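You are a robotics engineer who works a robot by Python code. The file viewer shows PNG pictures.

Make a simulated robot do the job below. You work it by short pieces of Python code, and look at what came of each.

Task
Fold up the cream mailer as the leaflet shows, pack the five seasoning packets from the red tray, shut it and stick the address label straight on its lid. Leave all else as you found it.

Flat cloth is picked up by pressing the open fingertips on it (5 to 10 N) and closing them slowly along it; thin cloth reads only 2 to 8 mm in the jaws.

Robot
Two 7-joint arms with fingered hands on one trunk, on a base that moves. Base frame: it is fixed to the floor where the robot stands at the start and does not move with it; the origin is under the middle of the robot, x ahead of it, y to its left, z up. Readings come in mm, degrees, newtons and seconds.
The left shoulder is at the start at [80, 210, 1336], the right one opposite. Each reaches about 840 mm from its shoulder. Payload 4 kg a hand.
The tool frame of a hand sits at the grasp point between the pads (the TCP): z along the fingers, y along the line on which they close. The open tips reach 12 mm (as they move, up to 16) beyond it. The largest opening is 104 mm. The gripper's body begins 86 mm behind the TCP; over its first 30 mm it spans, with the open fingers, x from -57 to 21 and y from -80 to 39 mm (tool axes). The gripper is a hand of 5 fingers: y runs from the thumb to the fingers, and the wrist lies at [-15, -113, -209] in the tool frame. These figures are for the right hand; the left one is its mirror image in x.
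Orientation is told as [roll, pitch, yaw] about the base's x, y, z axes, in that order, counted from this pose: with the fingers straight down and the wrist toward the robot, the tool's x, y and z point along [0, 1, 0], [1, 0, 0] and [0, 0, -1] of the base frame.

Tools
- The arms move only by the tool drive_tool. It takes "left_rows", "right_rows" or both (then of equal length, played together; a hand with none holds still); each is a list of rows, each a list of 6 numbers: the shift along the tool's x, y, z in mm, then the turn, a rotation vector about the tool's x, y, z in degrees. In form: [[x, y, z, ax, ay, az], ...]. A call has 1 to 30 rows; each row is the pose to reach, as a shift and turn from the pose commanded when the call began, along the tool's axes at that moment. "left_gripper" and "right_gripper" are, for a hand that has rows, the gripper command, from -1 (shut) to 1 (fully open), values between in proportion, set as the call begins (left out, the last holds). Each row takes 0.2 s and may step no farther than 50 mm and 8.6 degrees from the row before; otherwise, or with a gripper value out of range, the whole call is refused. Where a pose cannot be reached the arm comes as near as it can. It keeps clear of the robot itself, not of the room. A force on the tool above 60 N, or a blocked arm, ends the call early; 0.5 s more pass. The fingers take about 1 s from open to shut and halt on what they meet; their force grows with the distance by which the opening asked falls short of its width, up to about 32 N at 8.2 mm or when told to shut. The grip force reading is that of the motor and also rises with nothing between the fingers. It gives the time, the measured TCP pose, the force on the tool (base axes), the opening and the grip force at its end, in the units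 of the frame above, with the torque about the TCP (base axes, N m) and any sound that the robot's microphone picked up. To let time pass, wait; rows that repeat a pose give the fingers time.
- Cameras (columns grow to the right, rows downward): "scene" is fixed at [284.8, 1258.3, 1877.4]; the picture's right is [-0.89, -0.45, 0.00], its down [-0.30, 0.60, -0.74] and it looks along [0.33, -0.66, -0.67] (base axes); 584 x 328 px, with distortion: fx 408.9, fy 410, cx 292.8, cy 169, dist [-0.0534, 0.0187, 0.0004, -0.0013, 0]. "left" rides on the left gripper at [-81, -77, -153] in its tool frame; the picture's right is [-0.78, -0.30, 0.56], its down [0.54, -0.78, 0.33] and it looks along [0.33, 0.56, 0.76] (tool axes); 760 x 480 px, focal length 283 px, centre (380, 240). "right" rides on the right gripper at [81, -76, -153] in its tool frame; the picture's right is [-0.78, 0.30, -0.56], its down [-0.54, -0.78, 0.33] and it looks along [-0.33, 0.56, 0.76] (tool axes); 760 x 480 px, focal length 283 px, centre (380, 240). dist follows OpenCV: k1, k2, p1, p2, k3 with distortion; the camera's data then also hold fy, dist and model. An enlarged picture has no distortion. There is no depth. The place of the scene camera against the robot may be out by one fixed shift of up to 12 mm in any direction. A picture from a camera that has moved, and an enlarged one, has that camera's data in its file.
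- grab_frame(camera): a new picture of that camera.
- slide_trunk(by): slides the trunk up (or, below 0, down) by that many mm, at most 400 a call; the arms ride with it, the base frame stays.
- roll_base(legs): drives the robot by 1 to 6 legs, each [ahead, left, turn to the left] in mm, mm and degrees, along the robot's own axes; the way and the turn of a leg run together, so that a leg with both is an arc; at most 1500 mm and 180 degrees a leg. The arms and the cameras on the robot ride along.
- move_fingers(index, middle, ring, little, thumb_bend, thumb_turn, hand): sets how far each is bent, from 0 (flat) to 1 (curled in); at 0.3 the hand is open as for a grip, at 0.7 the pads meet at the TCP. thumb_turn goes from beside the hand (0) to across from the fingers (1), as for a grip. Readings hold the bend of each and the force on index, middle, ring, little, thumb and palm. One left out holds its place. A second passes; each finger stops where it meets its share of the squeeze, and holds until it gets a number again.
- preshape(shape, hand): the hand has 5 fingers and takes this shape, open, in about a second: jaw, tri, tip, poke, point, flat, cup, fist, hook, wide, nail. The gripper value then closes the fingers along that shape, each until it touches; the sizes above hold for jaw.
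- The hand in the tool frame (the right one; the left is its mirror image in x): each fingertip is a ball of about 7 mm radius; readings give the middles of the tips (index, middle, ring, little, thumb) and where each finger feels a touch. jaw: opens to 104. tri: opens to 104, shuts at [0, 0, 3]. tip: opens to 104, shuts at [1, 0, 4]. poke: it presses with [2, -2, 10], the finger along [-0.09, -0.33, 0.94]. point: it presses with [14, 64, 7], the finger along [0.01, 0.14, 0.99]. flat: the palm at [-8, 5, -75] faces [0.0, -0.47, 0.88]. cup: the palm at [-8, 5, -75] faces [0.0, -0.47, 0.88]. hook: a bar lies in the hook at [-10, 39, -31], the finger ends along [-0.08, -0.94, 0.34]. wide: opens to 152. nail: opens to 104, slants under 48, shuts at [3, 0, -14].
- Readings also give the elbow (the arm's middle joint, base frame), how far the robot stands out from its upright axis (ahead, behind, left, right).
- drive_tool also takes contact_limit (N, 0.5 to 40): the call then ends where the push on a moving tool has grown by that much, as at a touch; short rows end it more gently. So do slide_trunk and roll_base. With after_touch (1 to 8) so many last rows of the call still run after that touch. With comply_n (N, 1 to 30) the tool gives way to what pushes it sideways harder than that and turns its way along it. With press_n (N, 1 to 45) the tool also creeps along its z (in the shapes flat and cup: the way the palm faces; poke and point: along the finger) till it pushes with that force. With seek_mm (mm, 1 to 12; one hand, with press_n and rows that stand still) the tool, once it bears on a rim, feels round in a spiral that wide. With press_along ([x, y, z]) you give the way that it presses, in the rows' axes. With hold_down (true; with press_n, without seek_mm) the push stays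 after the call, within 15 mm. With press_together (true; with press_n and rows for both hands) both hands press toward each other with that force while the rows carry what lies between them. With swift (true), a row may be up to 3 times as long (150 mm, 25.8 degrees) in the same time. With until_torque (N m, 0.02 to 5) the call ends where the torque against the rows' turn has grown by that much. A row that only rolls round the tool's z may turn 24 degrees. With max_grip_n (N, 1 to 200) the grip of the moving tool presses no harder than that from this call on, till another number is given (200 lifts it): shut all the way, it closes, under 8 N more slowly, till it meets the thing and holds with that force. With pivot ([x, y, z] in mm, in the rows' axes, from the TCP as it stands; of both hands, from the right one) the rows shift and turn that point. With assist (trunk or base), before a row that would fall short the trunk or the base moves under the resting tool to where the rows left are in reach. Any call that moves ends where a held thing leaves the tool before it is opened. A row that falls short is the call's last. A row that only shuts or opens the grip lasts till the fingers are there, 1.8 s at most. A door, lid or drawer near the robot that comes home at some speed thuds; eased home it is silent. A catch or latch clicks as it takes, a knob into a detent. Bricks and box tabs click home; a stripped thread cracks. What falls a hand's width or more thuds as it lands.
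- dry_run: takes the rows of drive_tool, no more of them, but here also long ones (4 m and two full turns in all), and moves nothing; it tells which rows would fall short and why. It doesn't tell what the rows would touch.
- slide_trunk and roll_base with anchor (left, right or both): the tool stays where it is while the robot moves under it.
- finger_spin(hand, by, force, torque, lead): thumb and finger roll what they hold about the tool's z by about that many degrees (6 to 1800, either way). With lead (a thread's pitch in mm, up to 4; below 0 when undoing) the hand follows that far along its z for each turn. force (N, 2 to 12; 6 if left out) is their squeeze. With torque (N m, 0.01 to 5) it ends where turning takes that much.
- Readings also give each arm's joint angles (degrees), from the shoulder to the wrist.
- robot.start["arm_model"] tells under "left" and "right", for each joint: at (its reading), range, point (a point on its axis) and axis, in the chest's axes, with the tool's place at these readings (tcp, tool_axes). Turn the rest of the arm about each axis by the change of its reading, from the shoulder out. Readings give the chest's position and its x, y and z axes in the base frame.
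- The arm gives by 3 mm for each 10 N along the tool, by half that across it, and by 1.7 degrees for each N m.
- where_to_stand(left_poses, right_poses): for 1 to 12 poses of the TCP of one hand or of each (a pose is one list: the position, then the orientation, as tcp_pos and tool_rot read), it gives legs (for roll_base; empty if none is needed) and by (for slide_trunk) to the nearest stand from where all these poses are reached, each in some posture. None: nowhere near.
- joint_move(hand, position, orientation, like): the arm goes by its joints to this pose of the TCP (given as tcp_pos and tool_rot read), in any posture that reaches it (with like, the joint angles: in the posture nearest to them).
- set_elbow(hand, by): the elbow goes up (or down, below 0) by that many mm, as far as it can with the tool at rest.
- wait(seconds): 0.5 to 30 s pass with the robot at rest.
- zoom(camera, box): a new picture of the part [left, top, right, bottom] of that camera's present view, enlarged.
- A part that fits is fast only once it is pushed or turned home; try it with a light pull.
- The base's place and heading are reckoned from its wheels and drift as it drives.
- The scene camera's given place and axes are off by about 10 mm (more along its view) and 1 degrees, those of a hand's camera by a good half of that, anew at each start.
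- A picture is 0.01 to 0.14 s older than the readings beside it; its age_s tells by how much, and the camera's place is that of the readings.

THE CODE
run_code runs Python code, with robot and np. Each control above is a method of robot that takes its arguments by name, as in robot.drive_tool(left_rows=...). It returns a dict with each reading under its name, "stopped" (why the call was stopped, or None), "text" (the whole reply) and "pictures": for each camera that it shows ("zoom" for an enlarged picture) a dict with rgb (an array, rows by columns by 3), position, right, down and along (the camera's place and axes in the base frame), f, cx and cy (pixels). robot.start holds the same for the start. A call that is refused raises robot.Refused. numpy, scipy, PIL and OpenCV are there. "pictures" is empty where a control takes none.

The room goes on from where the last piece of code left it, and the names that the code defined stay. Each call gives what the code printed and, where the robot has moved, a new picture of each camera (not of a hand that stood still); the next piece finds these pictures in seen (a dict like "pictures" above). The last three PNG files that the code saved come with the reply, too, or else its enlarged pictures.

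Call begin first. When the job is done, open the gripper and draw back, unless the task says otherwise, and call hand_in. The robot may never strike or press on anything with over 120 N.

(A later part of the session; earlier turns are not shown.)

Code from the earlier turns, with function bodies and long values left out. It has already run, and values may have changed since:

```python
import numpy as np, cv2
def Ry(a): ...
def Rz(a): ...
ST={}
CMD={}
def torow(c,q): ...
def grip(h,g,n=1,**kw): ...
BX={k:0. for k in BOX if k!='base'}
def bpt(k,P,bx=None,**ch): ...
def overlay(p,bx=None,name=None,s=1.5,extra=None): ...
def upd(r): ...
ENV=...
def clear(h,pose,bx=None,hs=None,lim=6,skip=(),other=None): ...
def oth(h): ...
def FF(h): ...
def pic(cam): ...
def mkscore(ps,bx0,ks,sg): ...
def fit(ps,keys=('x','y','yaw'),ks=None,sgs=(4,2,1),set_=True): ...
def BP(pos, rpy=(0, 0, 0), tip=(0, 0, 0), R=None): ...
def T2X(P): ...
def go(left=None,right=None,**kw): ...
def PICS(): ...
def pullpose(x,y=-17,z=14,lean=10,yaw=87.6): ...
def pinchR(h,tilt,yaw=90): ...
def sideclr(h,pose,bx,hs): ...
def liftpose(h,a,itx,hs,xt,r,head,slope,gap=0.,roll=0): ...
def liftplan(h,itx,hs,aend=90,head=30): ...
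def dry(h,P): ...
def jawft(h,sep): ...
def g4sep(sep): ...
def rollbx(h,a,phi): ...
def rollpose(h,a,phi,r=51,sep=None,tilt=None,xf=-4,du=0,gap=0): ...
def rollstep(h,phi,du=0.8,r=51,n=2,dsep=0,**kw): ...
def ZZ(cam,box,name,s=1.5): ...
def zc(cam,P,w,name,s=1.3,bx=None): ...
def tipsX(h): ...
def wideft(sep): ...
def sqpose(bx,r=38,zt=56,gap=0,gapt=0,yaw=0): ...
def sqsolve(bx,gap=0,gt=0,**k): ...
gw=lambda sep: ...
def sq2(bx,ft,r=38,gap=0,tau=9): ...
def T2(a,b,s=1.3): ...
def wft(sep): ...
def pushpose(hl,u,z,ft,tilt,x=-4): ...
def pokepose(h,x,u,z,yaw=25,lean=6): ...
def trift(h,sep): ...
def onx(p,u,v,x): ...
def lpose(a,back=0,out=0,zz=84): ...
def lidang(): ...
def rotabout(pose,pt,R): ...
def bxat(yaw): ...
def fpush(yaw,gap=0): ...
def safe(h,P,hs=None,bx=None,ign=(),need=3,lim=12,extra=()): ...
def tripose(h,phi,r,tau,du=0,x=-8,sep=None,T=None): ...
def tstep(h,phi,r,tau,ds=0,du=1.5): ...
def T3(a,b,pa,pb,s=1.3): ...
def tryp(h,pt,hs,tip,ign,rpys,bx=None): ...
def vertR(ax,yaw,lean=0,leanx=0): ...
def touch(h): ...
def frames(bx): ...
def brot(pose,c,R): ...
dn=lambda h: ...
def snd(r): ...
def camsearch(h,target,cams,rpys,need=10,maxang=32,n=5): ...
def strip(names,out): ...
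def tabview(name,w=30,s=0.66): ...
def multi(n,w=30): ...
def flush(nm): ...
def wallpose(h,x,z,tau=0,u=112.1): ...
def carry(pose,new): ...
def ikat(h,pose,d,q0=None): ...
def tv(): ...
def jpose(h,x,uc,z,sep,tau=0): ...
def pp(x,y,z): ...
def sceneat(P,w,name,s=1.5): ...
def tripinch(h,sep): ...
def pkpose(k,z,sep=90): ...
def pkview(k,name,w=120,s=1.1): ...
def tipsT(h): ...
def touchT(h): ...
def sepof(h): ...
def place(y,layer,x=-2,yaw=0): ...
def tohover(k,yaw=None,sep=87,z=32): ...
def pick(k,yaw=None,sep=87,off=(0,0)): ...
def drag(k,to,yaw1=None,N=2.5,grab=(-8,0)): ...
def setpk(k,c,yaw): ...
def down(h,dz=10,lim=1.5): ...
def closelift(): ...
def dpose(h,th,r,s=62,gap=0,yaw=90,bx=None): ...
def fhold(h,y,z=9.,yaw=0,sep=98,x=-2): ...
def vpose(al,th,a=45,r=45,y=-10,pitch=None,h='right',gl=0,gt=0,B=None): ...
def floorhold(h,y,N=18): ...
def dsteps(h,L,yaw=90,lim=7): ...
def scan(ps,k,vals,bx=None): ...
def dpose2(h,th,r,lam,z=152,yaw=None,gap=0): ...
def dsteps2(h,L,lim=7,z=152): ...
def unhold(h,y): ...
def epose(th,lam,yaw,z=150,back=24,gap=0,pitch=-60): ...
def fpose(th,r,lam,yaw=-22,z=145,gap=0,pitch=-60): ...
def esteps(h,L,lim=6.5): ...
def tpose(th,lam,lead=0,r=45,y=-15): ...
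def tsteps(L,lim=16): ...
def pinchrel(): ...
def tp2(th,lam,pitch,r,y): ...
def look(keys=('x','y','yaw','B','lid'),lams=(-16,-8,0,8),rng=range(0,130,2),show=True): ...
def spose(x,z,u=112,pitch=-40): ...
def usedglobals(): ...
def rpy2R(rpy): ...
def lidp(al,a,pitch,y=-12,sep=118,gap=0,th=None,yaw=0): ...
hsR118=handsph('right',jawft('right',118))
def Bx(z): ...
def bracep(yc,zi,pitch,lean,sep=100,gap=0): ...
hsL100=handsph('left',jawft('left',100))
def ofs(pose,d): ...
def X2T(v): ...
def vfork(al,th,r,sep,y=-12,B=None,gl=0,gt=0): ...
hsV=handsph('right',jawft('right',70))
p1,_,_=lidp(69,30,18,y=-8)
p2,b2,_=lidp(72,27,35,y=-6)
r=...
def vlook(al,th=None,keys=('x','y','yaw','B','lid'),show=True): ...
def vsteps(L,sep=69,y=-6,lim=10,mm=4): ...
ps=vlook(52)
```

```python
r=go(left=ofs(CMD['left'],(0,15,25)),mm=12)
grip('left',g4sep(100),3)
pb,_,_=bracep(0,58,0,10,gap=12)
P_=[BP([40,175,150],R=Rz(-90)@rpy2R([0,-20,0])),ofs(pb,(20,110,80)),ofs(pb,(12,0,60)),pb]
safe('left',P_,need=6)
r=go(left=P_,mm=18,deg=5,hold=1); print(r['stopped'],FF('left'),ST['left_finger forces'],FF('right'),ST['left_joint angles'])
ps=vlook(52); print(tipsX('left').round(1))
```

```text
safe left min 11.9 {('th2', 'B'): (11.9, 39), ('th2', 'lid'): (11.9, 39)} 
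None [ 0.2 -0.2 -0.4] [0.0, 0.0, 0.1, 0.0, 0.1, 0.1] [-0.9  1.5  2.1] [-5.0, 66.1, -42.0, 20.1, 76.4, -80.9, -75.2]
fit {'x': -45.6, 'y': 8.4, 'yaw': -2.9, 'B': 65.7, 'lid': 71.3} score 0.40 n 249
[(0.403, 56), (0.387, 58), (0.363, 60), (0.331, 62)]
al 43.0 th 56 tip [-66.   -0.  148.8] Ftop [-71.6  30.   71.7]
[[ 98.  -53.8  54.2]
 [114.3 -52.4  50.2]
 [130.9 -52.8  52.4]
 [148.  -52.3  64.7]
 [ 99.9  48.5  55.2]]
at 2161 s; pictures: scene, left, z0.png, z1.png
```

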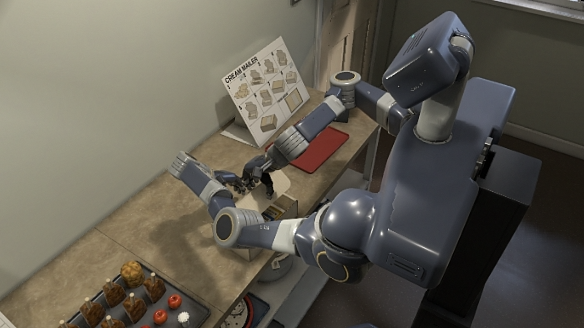

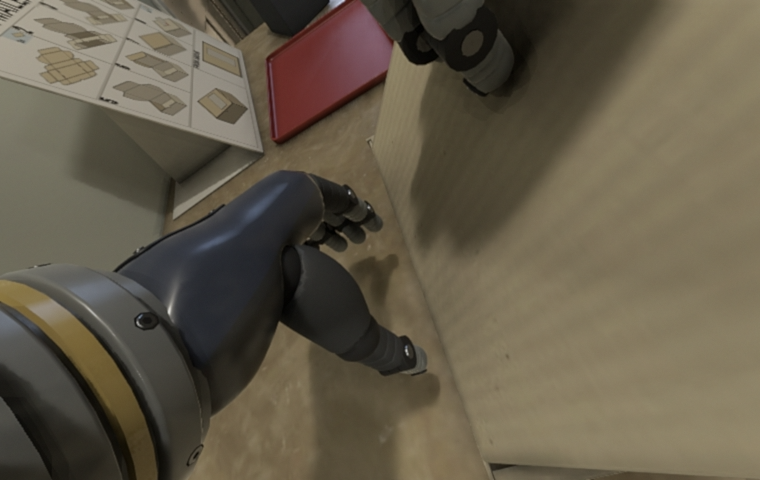

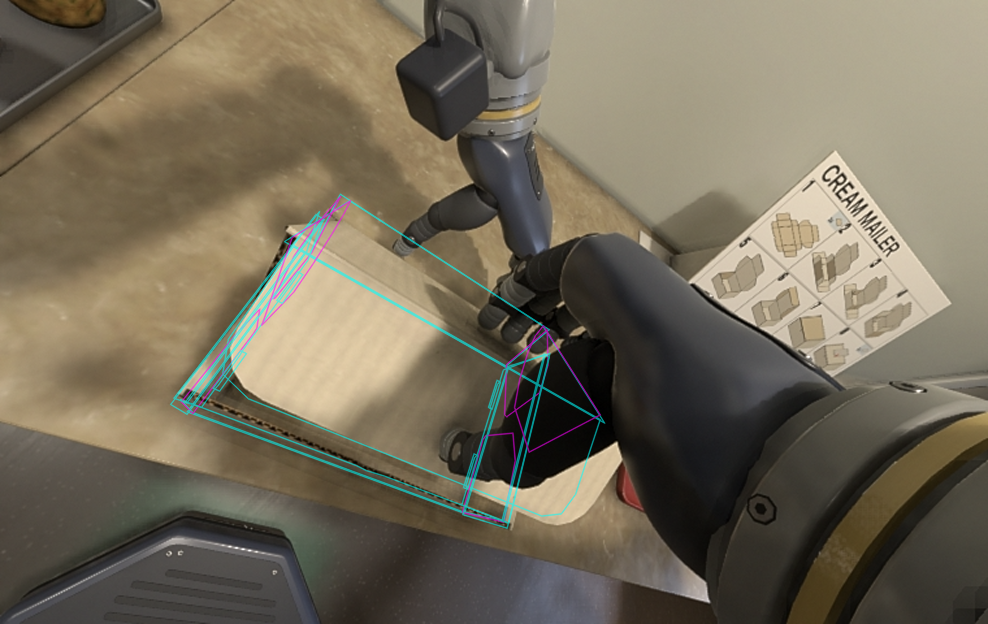

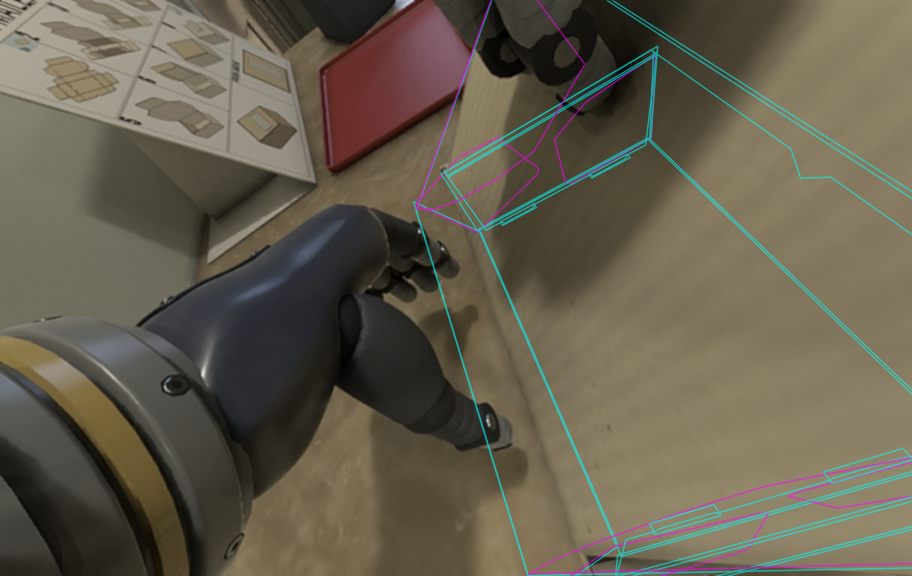

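```python
BX.update(x=-42.4,y=7.4,yaw=-4.5,B=88.5,lid=39.9,tuck=82)
pb,_,_=bracep(0,58,0,10,gap=3)
r=go(left=pb,mm=2,hold=2); print(r['stopped'],FF('left'),ST['left_finger forces'],FF('right'),ST['right_finger forces'])
BX['B']=87
vsteps([(47,90,46),(42,97,46),(38,103,46)],sep=70)
pr=pic('right'); BX.update(lid=180-38-87,tuck=102)
b=fit([pr],('lid',),ks=['lid','DL','tuck'],set_=False); print(scan([pr],'tuck',range(84,116,2),BX))
overlay(pr,BX,'z0.png',1.3); pl=pic('left'); overlay(pl,BX,'z1.png',1.2); print(tipsX('right').round(1),touch('right'),touch('left'))
```

```text
None [-0.1 -0.1  0.3] [0.1, 0.1, 0.0, 0.0, 0.0, 0.0] [-0.8  0.8  1.9] [0.1, 0.1, 0.0, 0.1, 1.9, 0.0]
47 90 36 None [-1.7 -0.5  2.4] [0.0, 0.0, 0.0, 0.0, 2.7, 0.1] 71.4 L [ 0.2 -0.1 -0.3] [0.1, 0.0, 0.1, 0.0, 0.1, 0.0] []
42 97 41 None [-1.7 -0.1  2.3] [0.1, 0.0, 0.1, 0.1, 2.5, 0.0] 70.5 L [-0.1 -0.  -0.1] [0.1, 0.0, 0.2, 0.0, 0.5, 0.0] []
38 103 46 None [-2.3 -0.1  2.3] [0.0, 0.0, 0.0, 0.0, 2.6, 0.0] 70.5 L [ 0.9 -0.2 -0. ] [0.1, 0.1, 0.0, 0.0, 0.8, 0.0] []
fit {'lid': 58.2} score 0.51 n 75
[(0.584, 96), (0.533, 94), (0.411, 84), (0.41, 92)]
[[  5.8   2.2 139.9]
 [  5.  -15.1 138.7]
 [  5.3 -31.1 143.6]
 [  4.8 -46.1 155.2]
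 [-63.6  -3.9 124.8]] [None, None, None, None, [-58.9, -3.0, 121.7]] [None, None, None, None, [80.4, 48.8, 56.2]]
at 2168 s; pictures: scene, right, left, z0.png, z1.png
```

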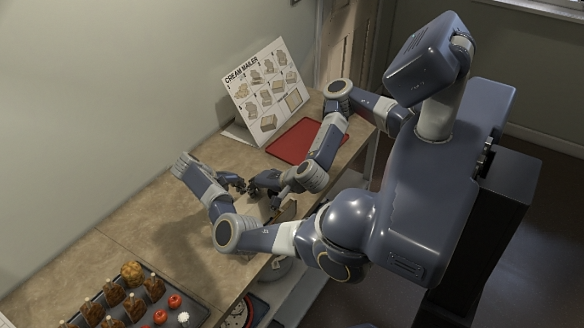

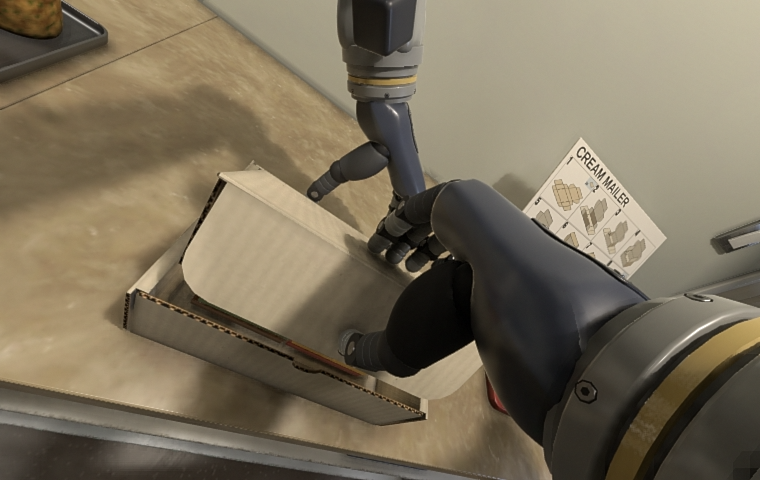

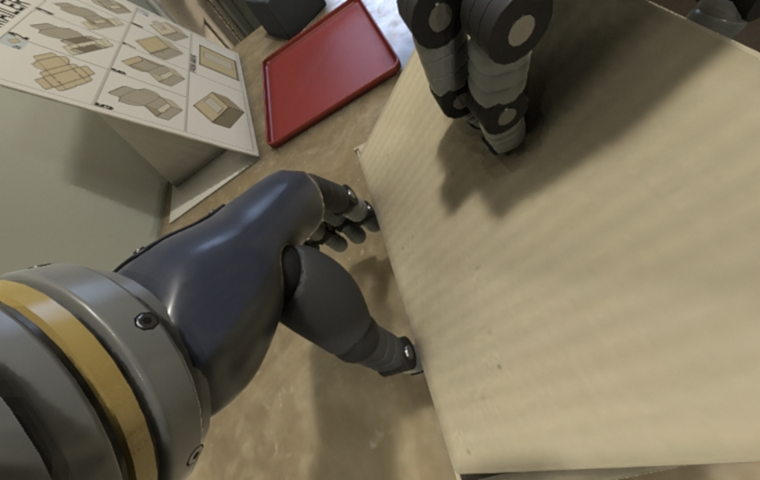

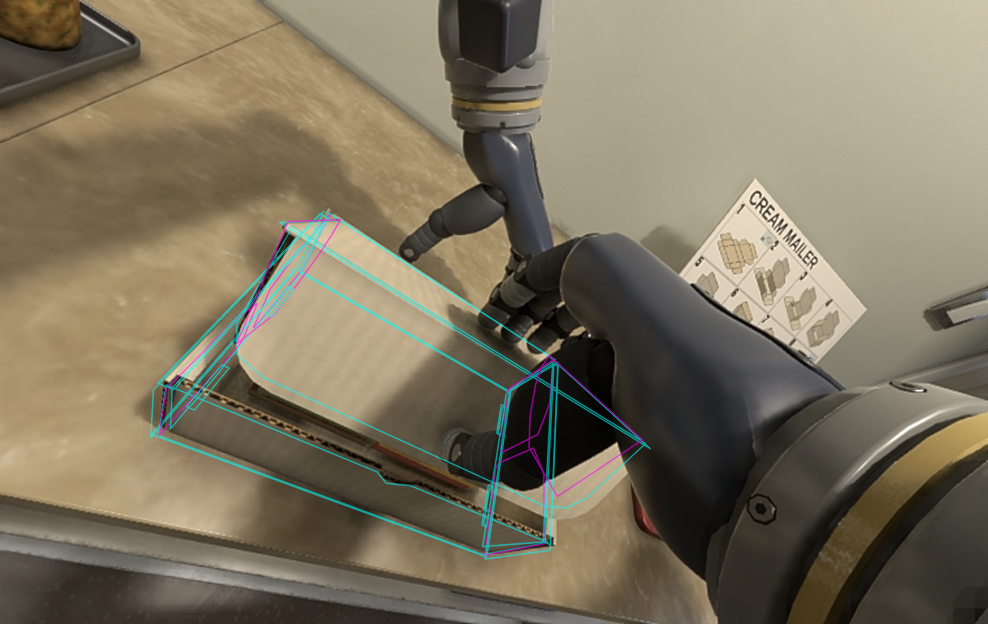

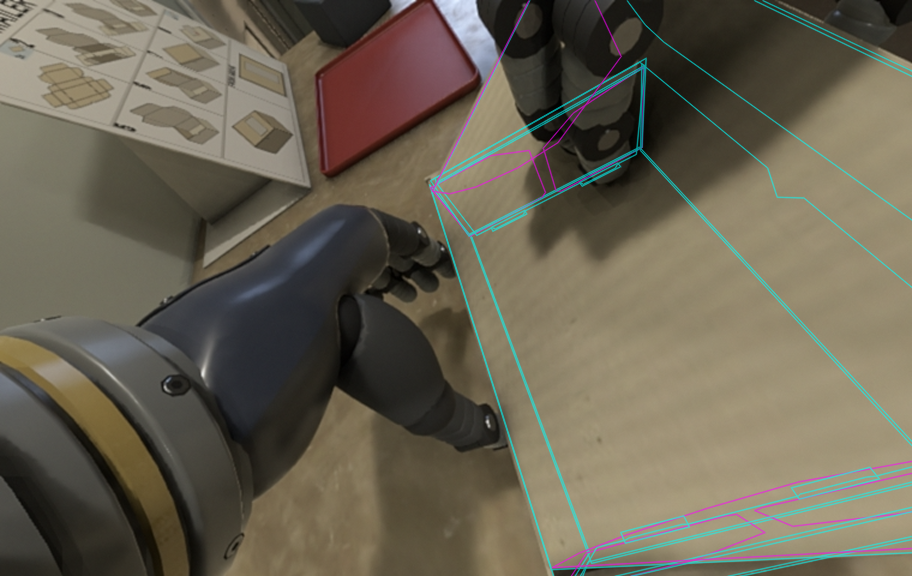

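```python
def vfit(al,th,show=True):
    pr=pic('right'); pl=pic('left')
    body=['base','F','SL','TL','SR','TR']
    b=fit([pr],('x','y','yaw'),ks=body,set_=False)
    BX.update(b); best=None
    for dal in (-3,0,3):
      for dth in (-4,0,4):
        BX.update(lid=180-(al+dal)-BX['B'],tuck=th+dth); f,n=mkscore([pr],BX,['lid','DL','tuck'],1.5)
        from scipy.optimize import minimize
        o=minimize(lambda v:-f(dict(BX,lid=v[0],tuck=v[1])),[BX['lid'],BX['tuck']],method='Nelder-Mead',options=dict(initial_simplex=np.array([[0,0],[1.5,0],[0,2]])+[BX['lid'],BX['tuck']],xatol=.1,fatol=1e-3))
        if best is None or o.fun<best.fun: best=o
    BX.update(lid=float(best.x[0]),tuck=float(best.x[1]))
    tip=T2X(bpt('tuck',[355,0,0])); rad=np.linalg.norm((tip-T2X(bpt('lid',[145,0,0])))[[0,2]]); Ft=T2X(bpt('F',[-145,0,0])); radF=np.linalg.norm((Ft-T2X(bpt('lid',[145,0,0])))[[0,2]])
    print('al',round(180-BX['B']-BX['lid'],1),'th',round(BX['tuck'],1),'sc',round(-best.fun,2),'tip',tip.round(1),'rad',round(rad,1),'Ftop',Ft.round(1),round(radF,1))
    if show: overlay(pr,BX,'z0.png',1.4); overlay(pl,BX,'z1.png',1.1)
vfit(36,97)
```

```text
fit {'x': -37.0, 'y': 6.2, 'yaw': -5.0} score 0.61 n 120
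al 32.8 th 98.9 sc 0.64 tip [-69.7  -0.   90. ] rad 148.2 Ftop [-71.6  -0.   71.7] 148.9
at 2168 s; pictures: z0.png, z1.png
```

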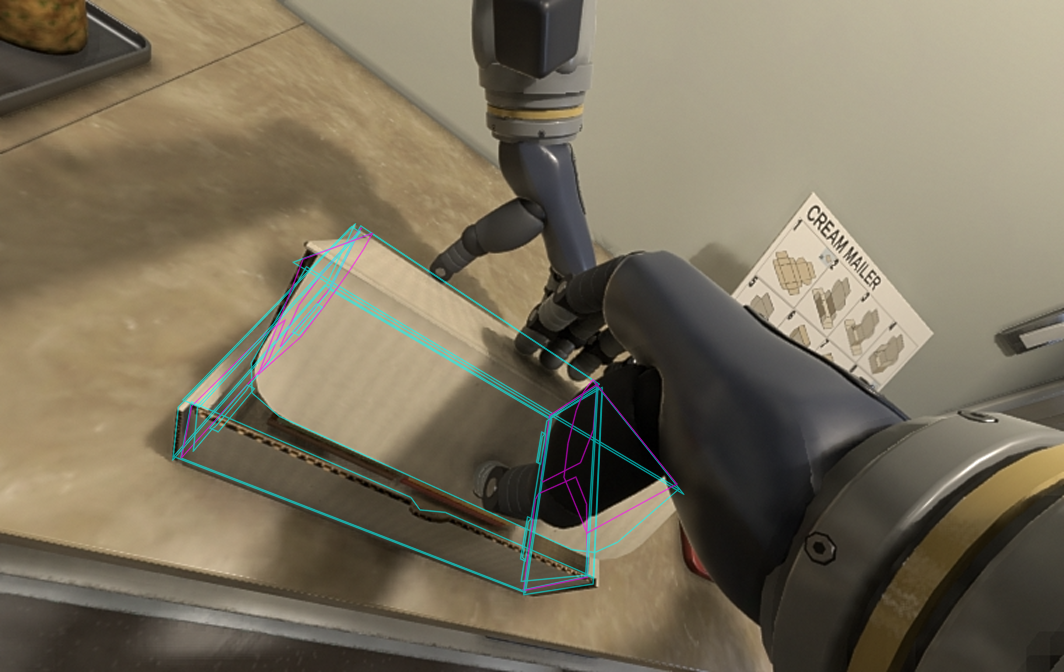

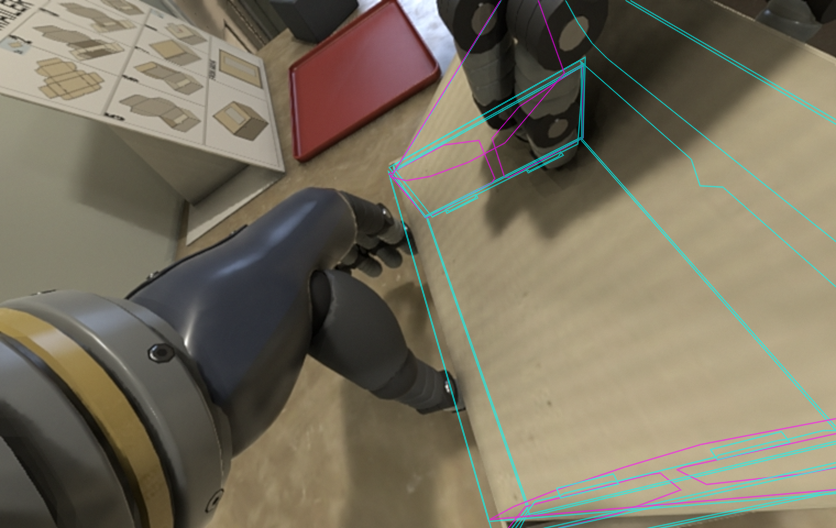

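```python
BX.update(x=-38.5,y=6.5,yaw=-4.8,B=88.5)
vsteps([(35,106,46),(31,108,46)],sep=70,mm=3)
pr=pic('right'); BX.update(lid=180-31-88.5,tuck=106)
overlay(pr,BX,'z0.png',1.3); zc('right',X2T([-70,40,75]),130,'z1.png'); print(tipsX('right').round(1),touch('right'),touch('left'))
```

```text
35 106 48 None [-3.   0.3  2. ] [0.0, 0.0, 0.0, 0.0, 3.4, 0.1] 70.5 L [ 1.3 -0.1  0.1] [0.1, 0.0, 0.0, 0.1, 1.0, 0.0] []
31 108 50 None [-2.5  0.5  2.1] [0.1, 0.0, 0.0, 0.1, 3.4, 0.1] 70.5 L [ 1.9 -0.1  0.1] [0.2, 0.1, 0.0, 0.0, 1.3, 0.0] []
[[ -1.7   1.3 127.5]
 [ -2.4 -16.  126.3]
 [ -2.7 -32.  131.2]
 [ -4.5 -47.  142.6]
 [-69.   -4.6 104.9]] [None, None, None, None, [-63.4, -4.1, 103.5]] [None, None, None, None, [75.9, 49.8, 56.3]]
at 2170 s; pictures: scene, right, z0.png, z1.png
```

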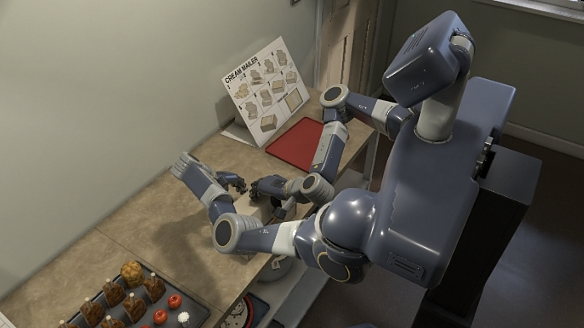

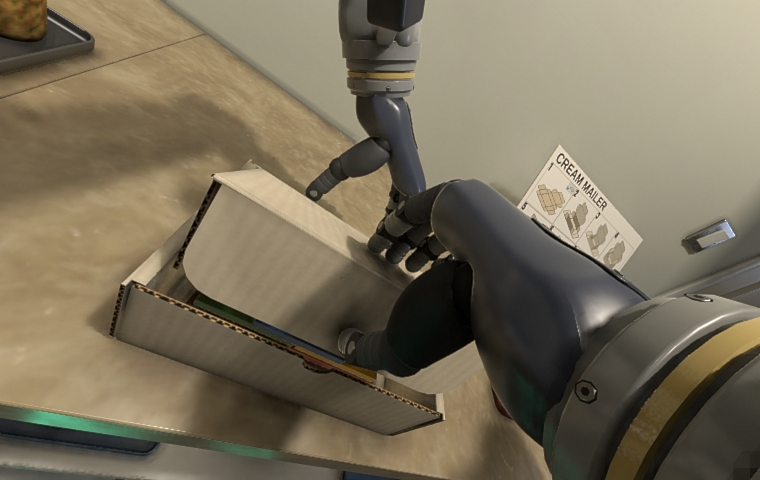

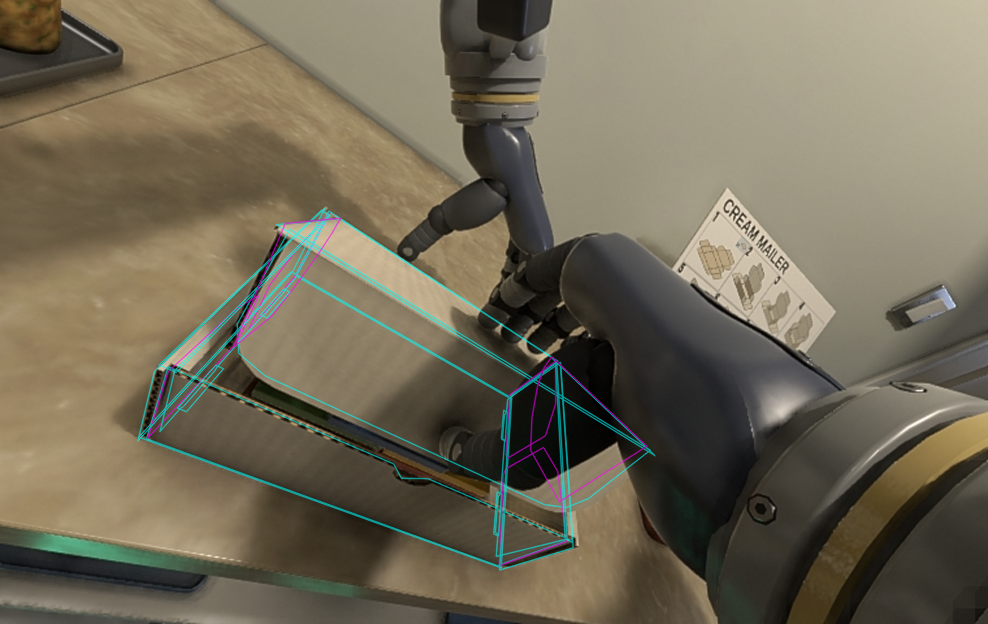

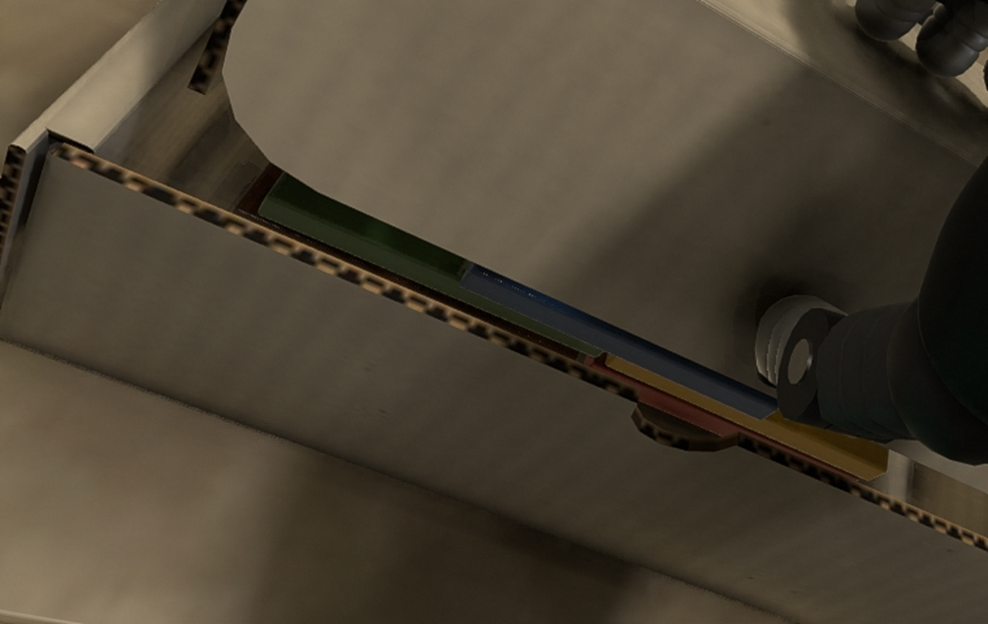

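```python
p_,a_,pt_,b_=vfork(23,108,46,70,y=-5); print(clear('right',p_,b_,hsV,lim=6))
vsteps([(27,109,46),(23,108,46)],sep=70,y=-5,mm=2.5,lim=7)
pr=pic('right'); BX.update(lid=180-23-88.5,tuck=104)
overlay(pr,BX,'z0.png',1.3); zc('right',X2T([-70,40,75]),130,'z1.png'); zc('right',X2T([-70,-70,75]),70,'z2.png'); print(tipsX('right').round(1),touch('right'),touch('left'))
```

```text
{('md2', 'lid'): 0.4, ('rg2', 'lid'): 4.1, ('ix2', 'lid'): 0.6, ('th2', 'tuck'): 1.6}
27 109 51 None [-2.6 -0.4  1.6] [0.0, 0.0, 0.1, 0.0, 3.0, 0.1] 70.8 L [ 1.1 -0.1 -0.1] [0.2, 0.0, 0.0, 0.0, 1.3, 0.0] []
23 108 50 None [-1.9 -0.1  1.3] [0.3, 0.0, 0.1, 0.0, 2.3, 0.1] 70.8 L [1.8 0.3 0.2] [0.3, 0.1, 0.0, 0.0, 1.3, 0.0] []
[[ -8.4   2.  115. ]
 [ -8.8 -15.3 113.7]
 [ -9.7 -31.4 118.5]
 [-13.  -46.3 129.6]
 [-71.8  -4.5  82.5]] [[-11.7, 1.8, 109.0], None, None, None, [-64.2, -3.1, 82.3]] [None, None, None, None, [75.4, 50.8, 56.7]]
at 2173 s; pictures: scene, right, z0.png, z1.png, z2.png
```

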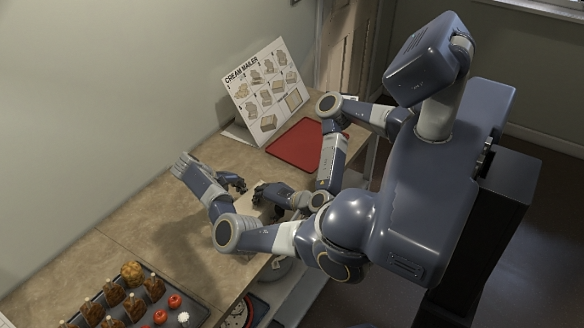

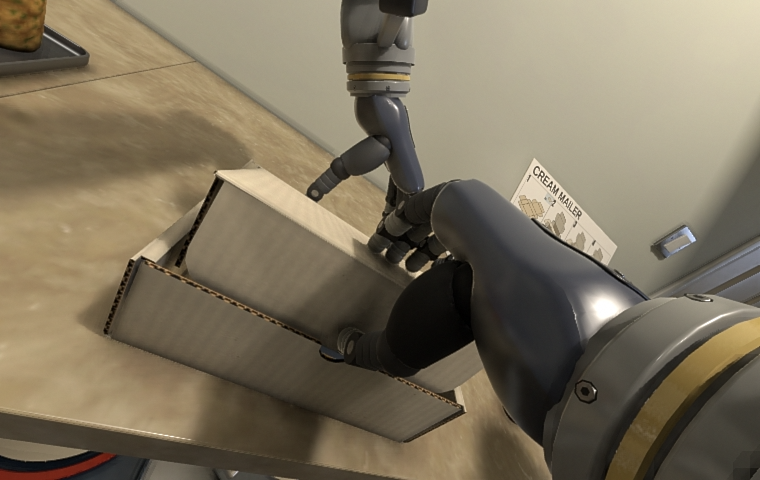

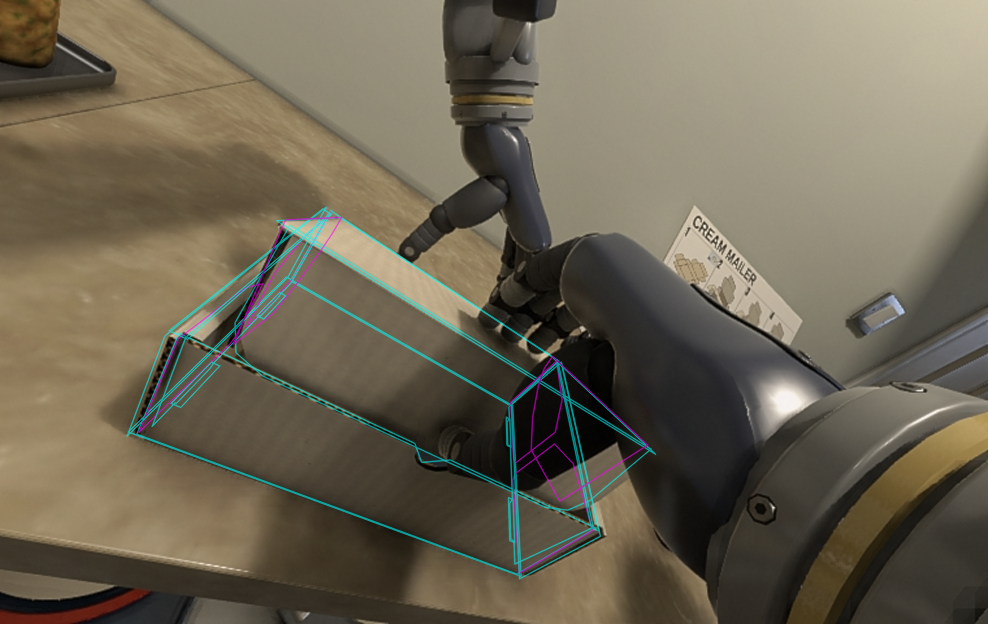

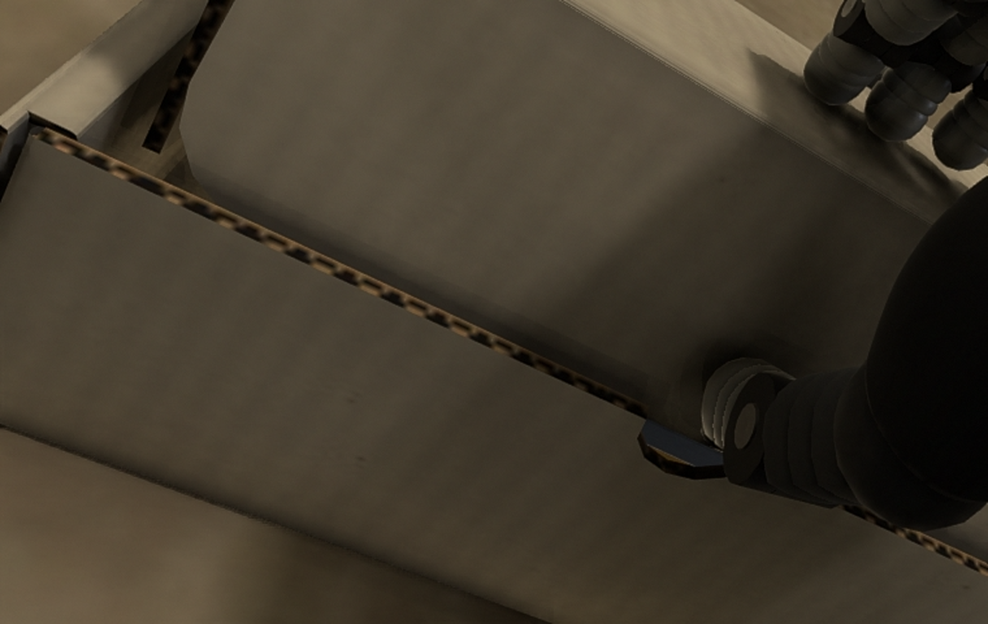

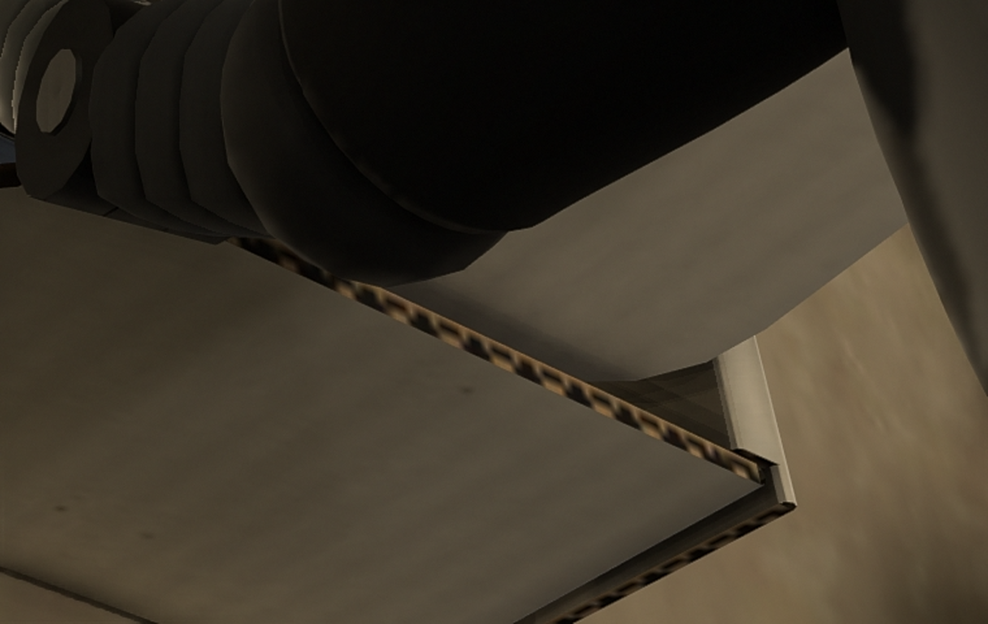

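```python
def lsteps(L,lim=8,y=-5):
    for al,a,pt in L:
        p_,b_,f_=lidp(al,a,pt,y=y,sep=70); r=go(right=p_,mm=3,deg=3,hold=2)
        print(al,r['stopped'],FF('right'),ST['right_finger forces'],'L',FF('left'),ST['left_finger forces'],snd(r),tipsX('right')[[0,1,4]].round(1).tolist())
        if r['stopped'] or np.linalg.norm(FF('right'))>lim: return False
    return True
lsteps([(22,50,-23),(20,49,-13),(16,48,-4),(11,46,2)])
pr=pic('right'); BX.update(lid=180-11-88.5,tuck=95)
overlay(pr,BX,'z0.png',1.3)
```

```text
22 None [ 0.  -0.   1.6] [1.4, 1.5, 0.3, 0.1, 2.2, 0.1] L [1.2 0.1 0.3] [0.0, 0.1, 0.1, 0.0, 1.2, 0.1] [] [[-10.3, 1.5, 112.2], [-9.3, -15.5, 112.5], [-73.8, -4.6, 86.9]]
20 None [ 1.  -0.2  2.6] [0.4, 2.8, 0.0, 0.0, 0.0, 0.1] L [ 0.3  0.1 -0.1] [0.1, 0.0, 0.1, 0.0, 0.1, 0.1] [] [[-11.1, 0.5, 113.1], [-9.5, -16.1, 112.9], [-80.3, -5.6, 97.4]]
16 None [ 1.4 -0.5  1.6] [0.0, 2.3, 0.0, 0.1, 0.0, 0.0] L [-0.  -0.5 -0.1] [0.0, 0.0, 0.0, 0.1, 0.0, 0.0] [] [[-13.2, 2.7, 106.0], [-14.5, -13.9, 105.2], [-84.4, -4.2, 102.0]]
11 None [ 0.9 -0.   1.3] [0.0, 0.4, 0.1, 0.1, 0.0, 0.0] L [-0.2  0.1 -0. ] [0.0, 0.0, 0.0, 0.0, 0.1, 0.0] [] [[-17.6, 3.1, 98.4], [-19.0, -13.5, 97.8], [-88.9, -3.9, 101.6]]
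at 2178 s; pictures: scene, right, z0.png
```

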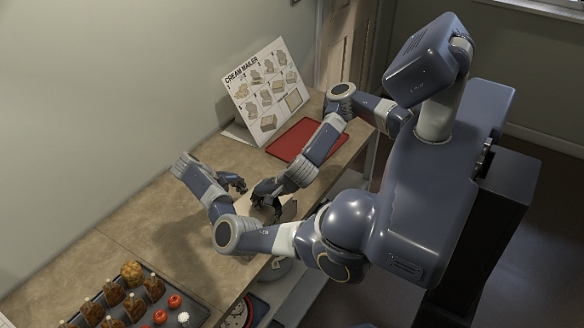

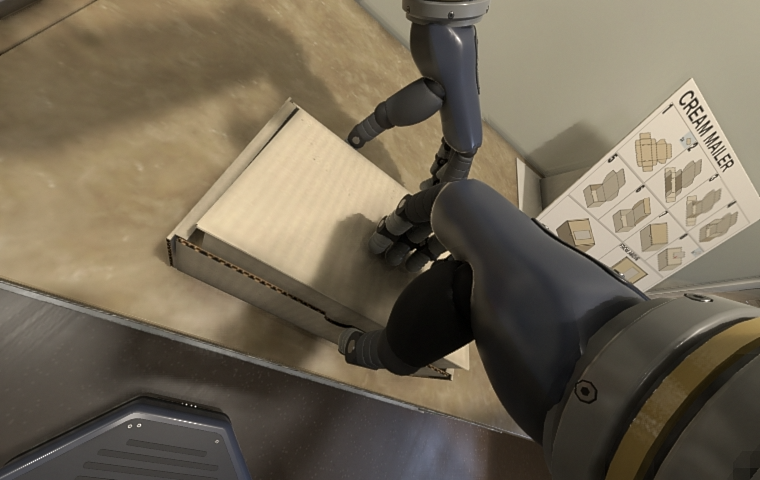

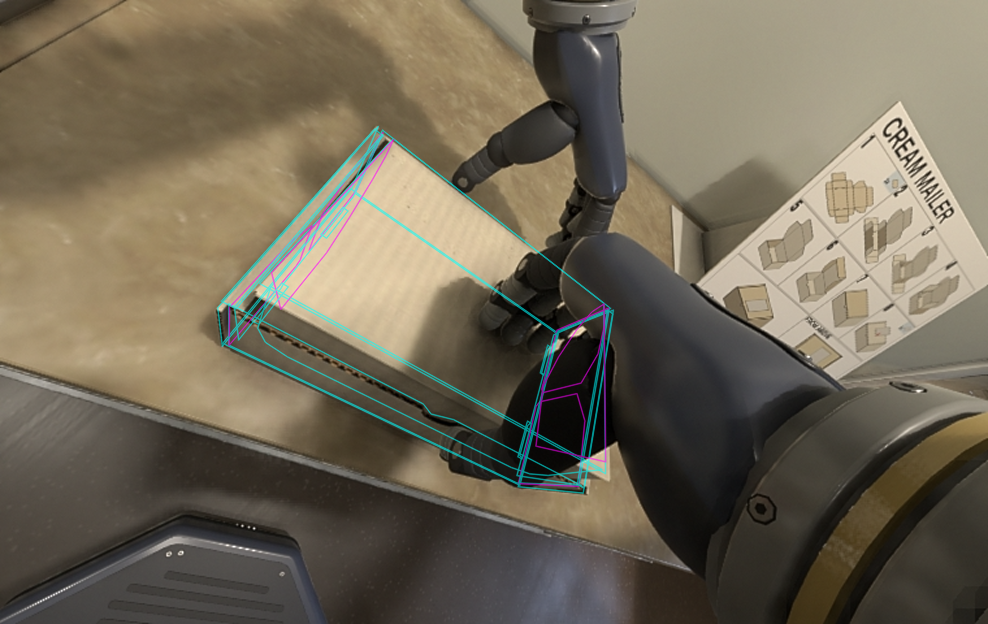

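```python
lsteps([(7,45,4),(4,44,5),(1.5,44,5),(0,44,5)],lim=6)
pr=pic('right'); BX.update(lid=180-0-88.5,tuck=90)
overlay(pr,BX,'z0.png',1.3); zc('right',X2T([-60,70,72]),100,'z1.png')
```

```text
7 None [ 0.1 -1.1  3.1] [0.1, 3.2, 0.0, 0.1, 0.0, 0.2] L [ 0.1 -0.6 -0.1] [0.0, 0.0, 0.0, 0.0, 0.0, 0.0] [] [[-19.4, 1.0, 92.1], [-20.2, -15.7, 92.2], [-90.5, -6.0, 97.9]]
4 None [0.8 0.6 2.8] [0.0, 3.2, 0.0, 0.1, 0.1, 0.0] L [-0.  -0.2  0.3] [0.0, 0.0, 0.1, 0.0, 0.0, 0.0] [] [[-22.0, 2.7, 86.2], [-22.8, -14.0, 86.3], [-93.0, -4.3, 93.2]]
1.5 None [ 1. -0.  3.] [0.0, 2.3, 0.0, 0.0, 0.0, 0.0] L [ 0.2 -0.2  0.1] [0.0, 0.0, 0.0, 0.0, 0.0, 0.0] [] [[-22.0, 2.1, 81.4], [-22.8, -14.6, 81.5], [-93.0, -4.7, 88.4]]
0 None [0.5 0.2 1.9] [0.1, 1.5, 0.0, 0.0, 0.1, 0.0] L [-0.1 -0.  -0.1] [0.0, 0.0, 0.1, 0.1, 0.0, 0.0] [] [[-24.5, 1.9, 80.1], [-25.2, -14.8, 80.2], [-95.4, -5.0, 87.2]]
at 2182 s; pictures: scene, right, z0.png, z1.png
```

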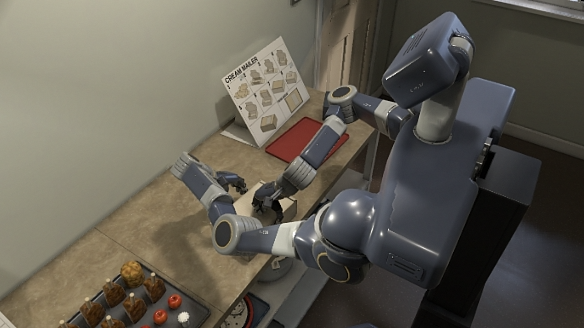

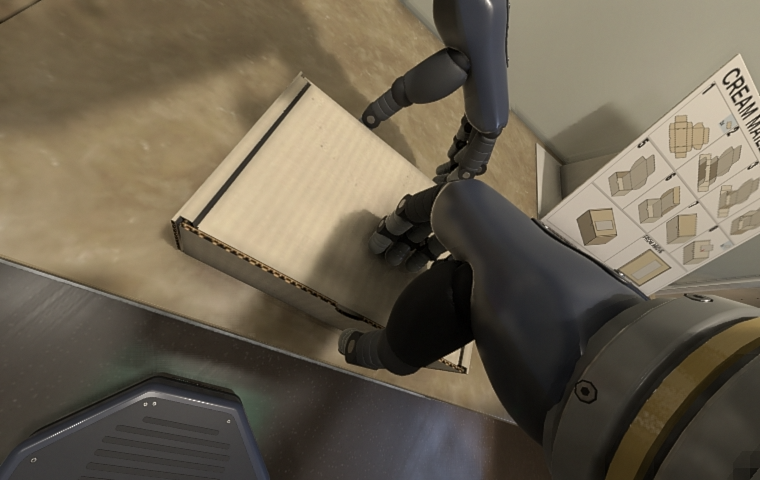

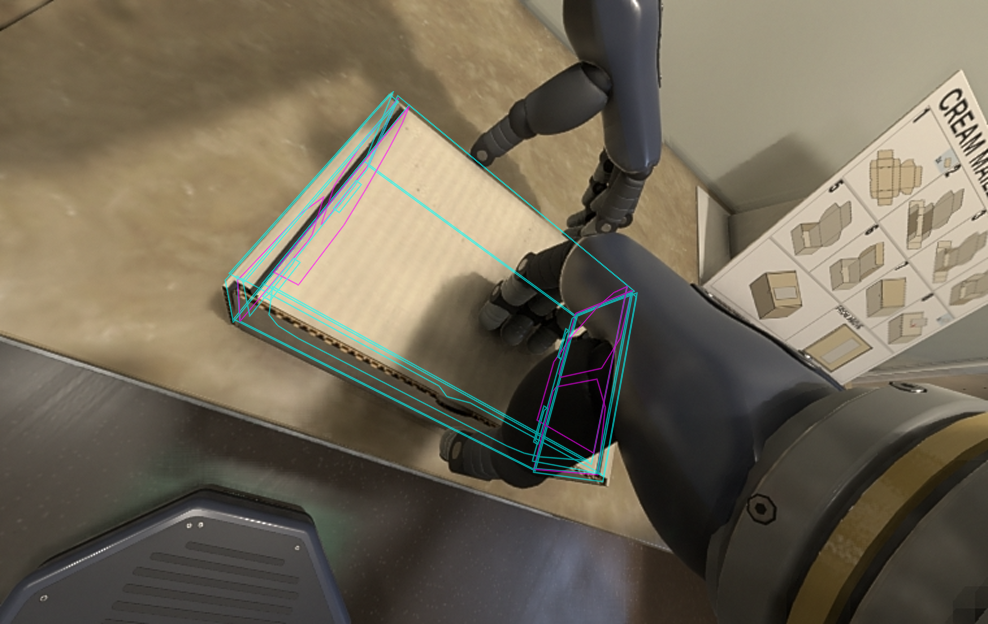

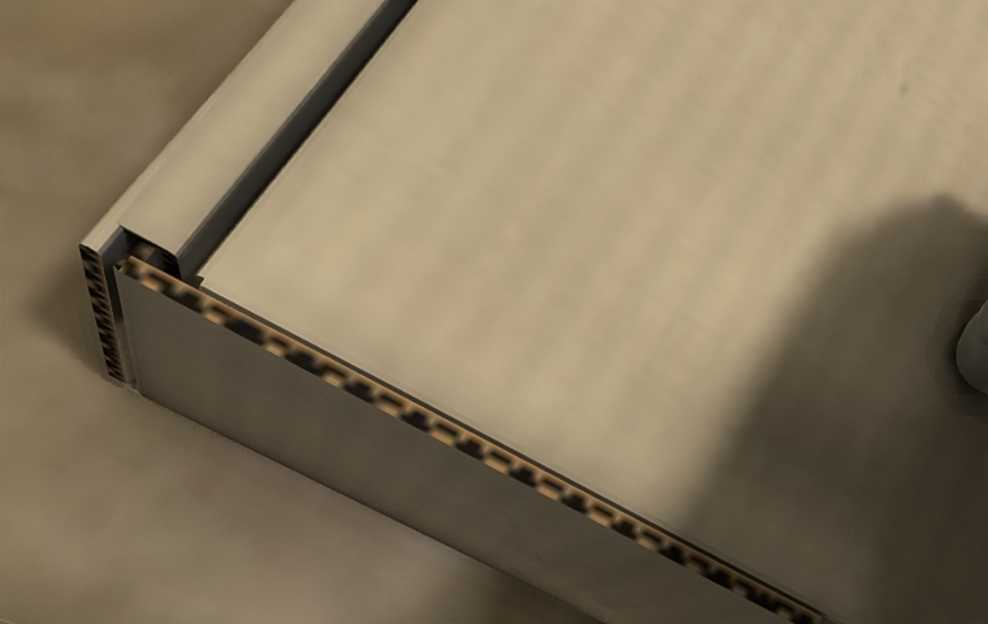

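```python
BX['x']=-42
pb=CMD['left']
P_=[ofs(pb,(15,0,0)),ofs(pb,(25,0,60)),ofs(pb,(25,110,85)),BP([40,185,150],R=Rz(-90)@rpy2R([0,-20,0])),BP([-20,185,125],R=Rz(-90)@rpy2R([0,-40,0]))]
safe('left',P_,need=1,ign=[('*','B'),('*','lid')])
r=go(left=P_,mm=18,deg=5,hold=1); print(r['stopped'],FF('left'),FF('right'))
for i in range(3):
    r=go(right=ofs(CMD['right'],(0,0,-1.3)),mm=0.7,hold=3); print(r['stopped'],FF('right'),ST['right_finger forces'],tipsX('right')[[0,1]].round(1).tolist(),snd(r))
    if FF('right')[2]>5: break
r=upd(robot.wait(seconds=30)); print(FF('right'),ST['right_mean force'],ST['right_finger forces'])
ps=PICS(); fit(ps,('x','y','yaw','B','F')); overlay(ps[2],BX,'z0.png',1.2); zc('right',X2T([-60,70,72]),100,'z1.png')
```

```text
safe left min 12 {} 
None [ 0.1 -0.1  0.1] [-0.6 -0.3  1.4]
None [-0.   0.2  1.5] [0.0, 1.6, 0.1, 0.1, 0.0, 0.1] [[-20.0, 4.1, 78.9], [-20.1, -12.6, 78.1]] []
None [ 0.  -0.3  1.4] [2.3, 0.5, 0.0, 0.0, 0.0, 0.0] [[-19.9, 5.6, 78.0], [-19.7, -11.7, 77.3]] []
None [-0.2 -0.2  4.9] [3.4, 0.5, 0.0, 0.0, 0.0, 0.0] [[-19.0, 1.9, 76.9], [-19.2, -15.3, 76.7]] []
[ 0.6 -0.1  4.9] [0.57, -0.18, 4.94] [4.3, 0.2, 0.0, 0.0, 0.0, 0.0]
fit {'x': -39.4, 'y': 6.2, 'yaw': -4.7, 'B': 94.2, 'F': 90.5} score 0.57 n 348
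at 2221 s; pictures: scene, left, z0.png, z1.png
```

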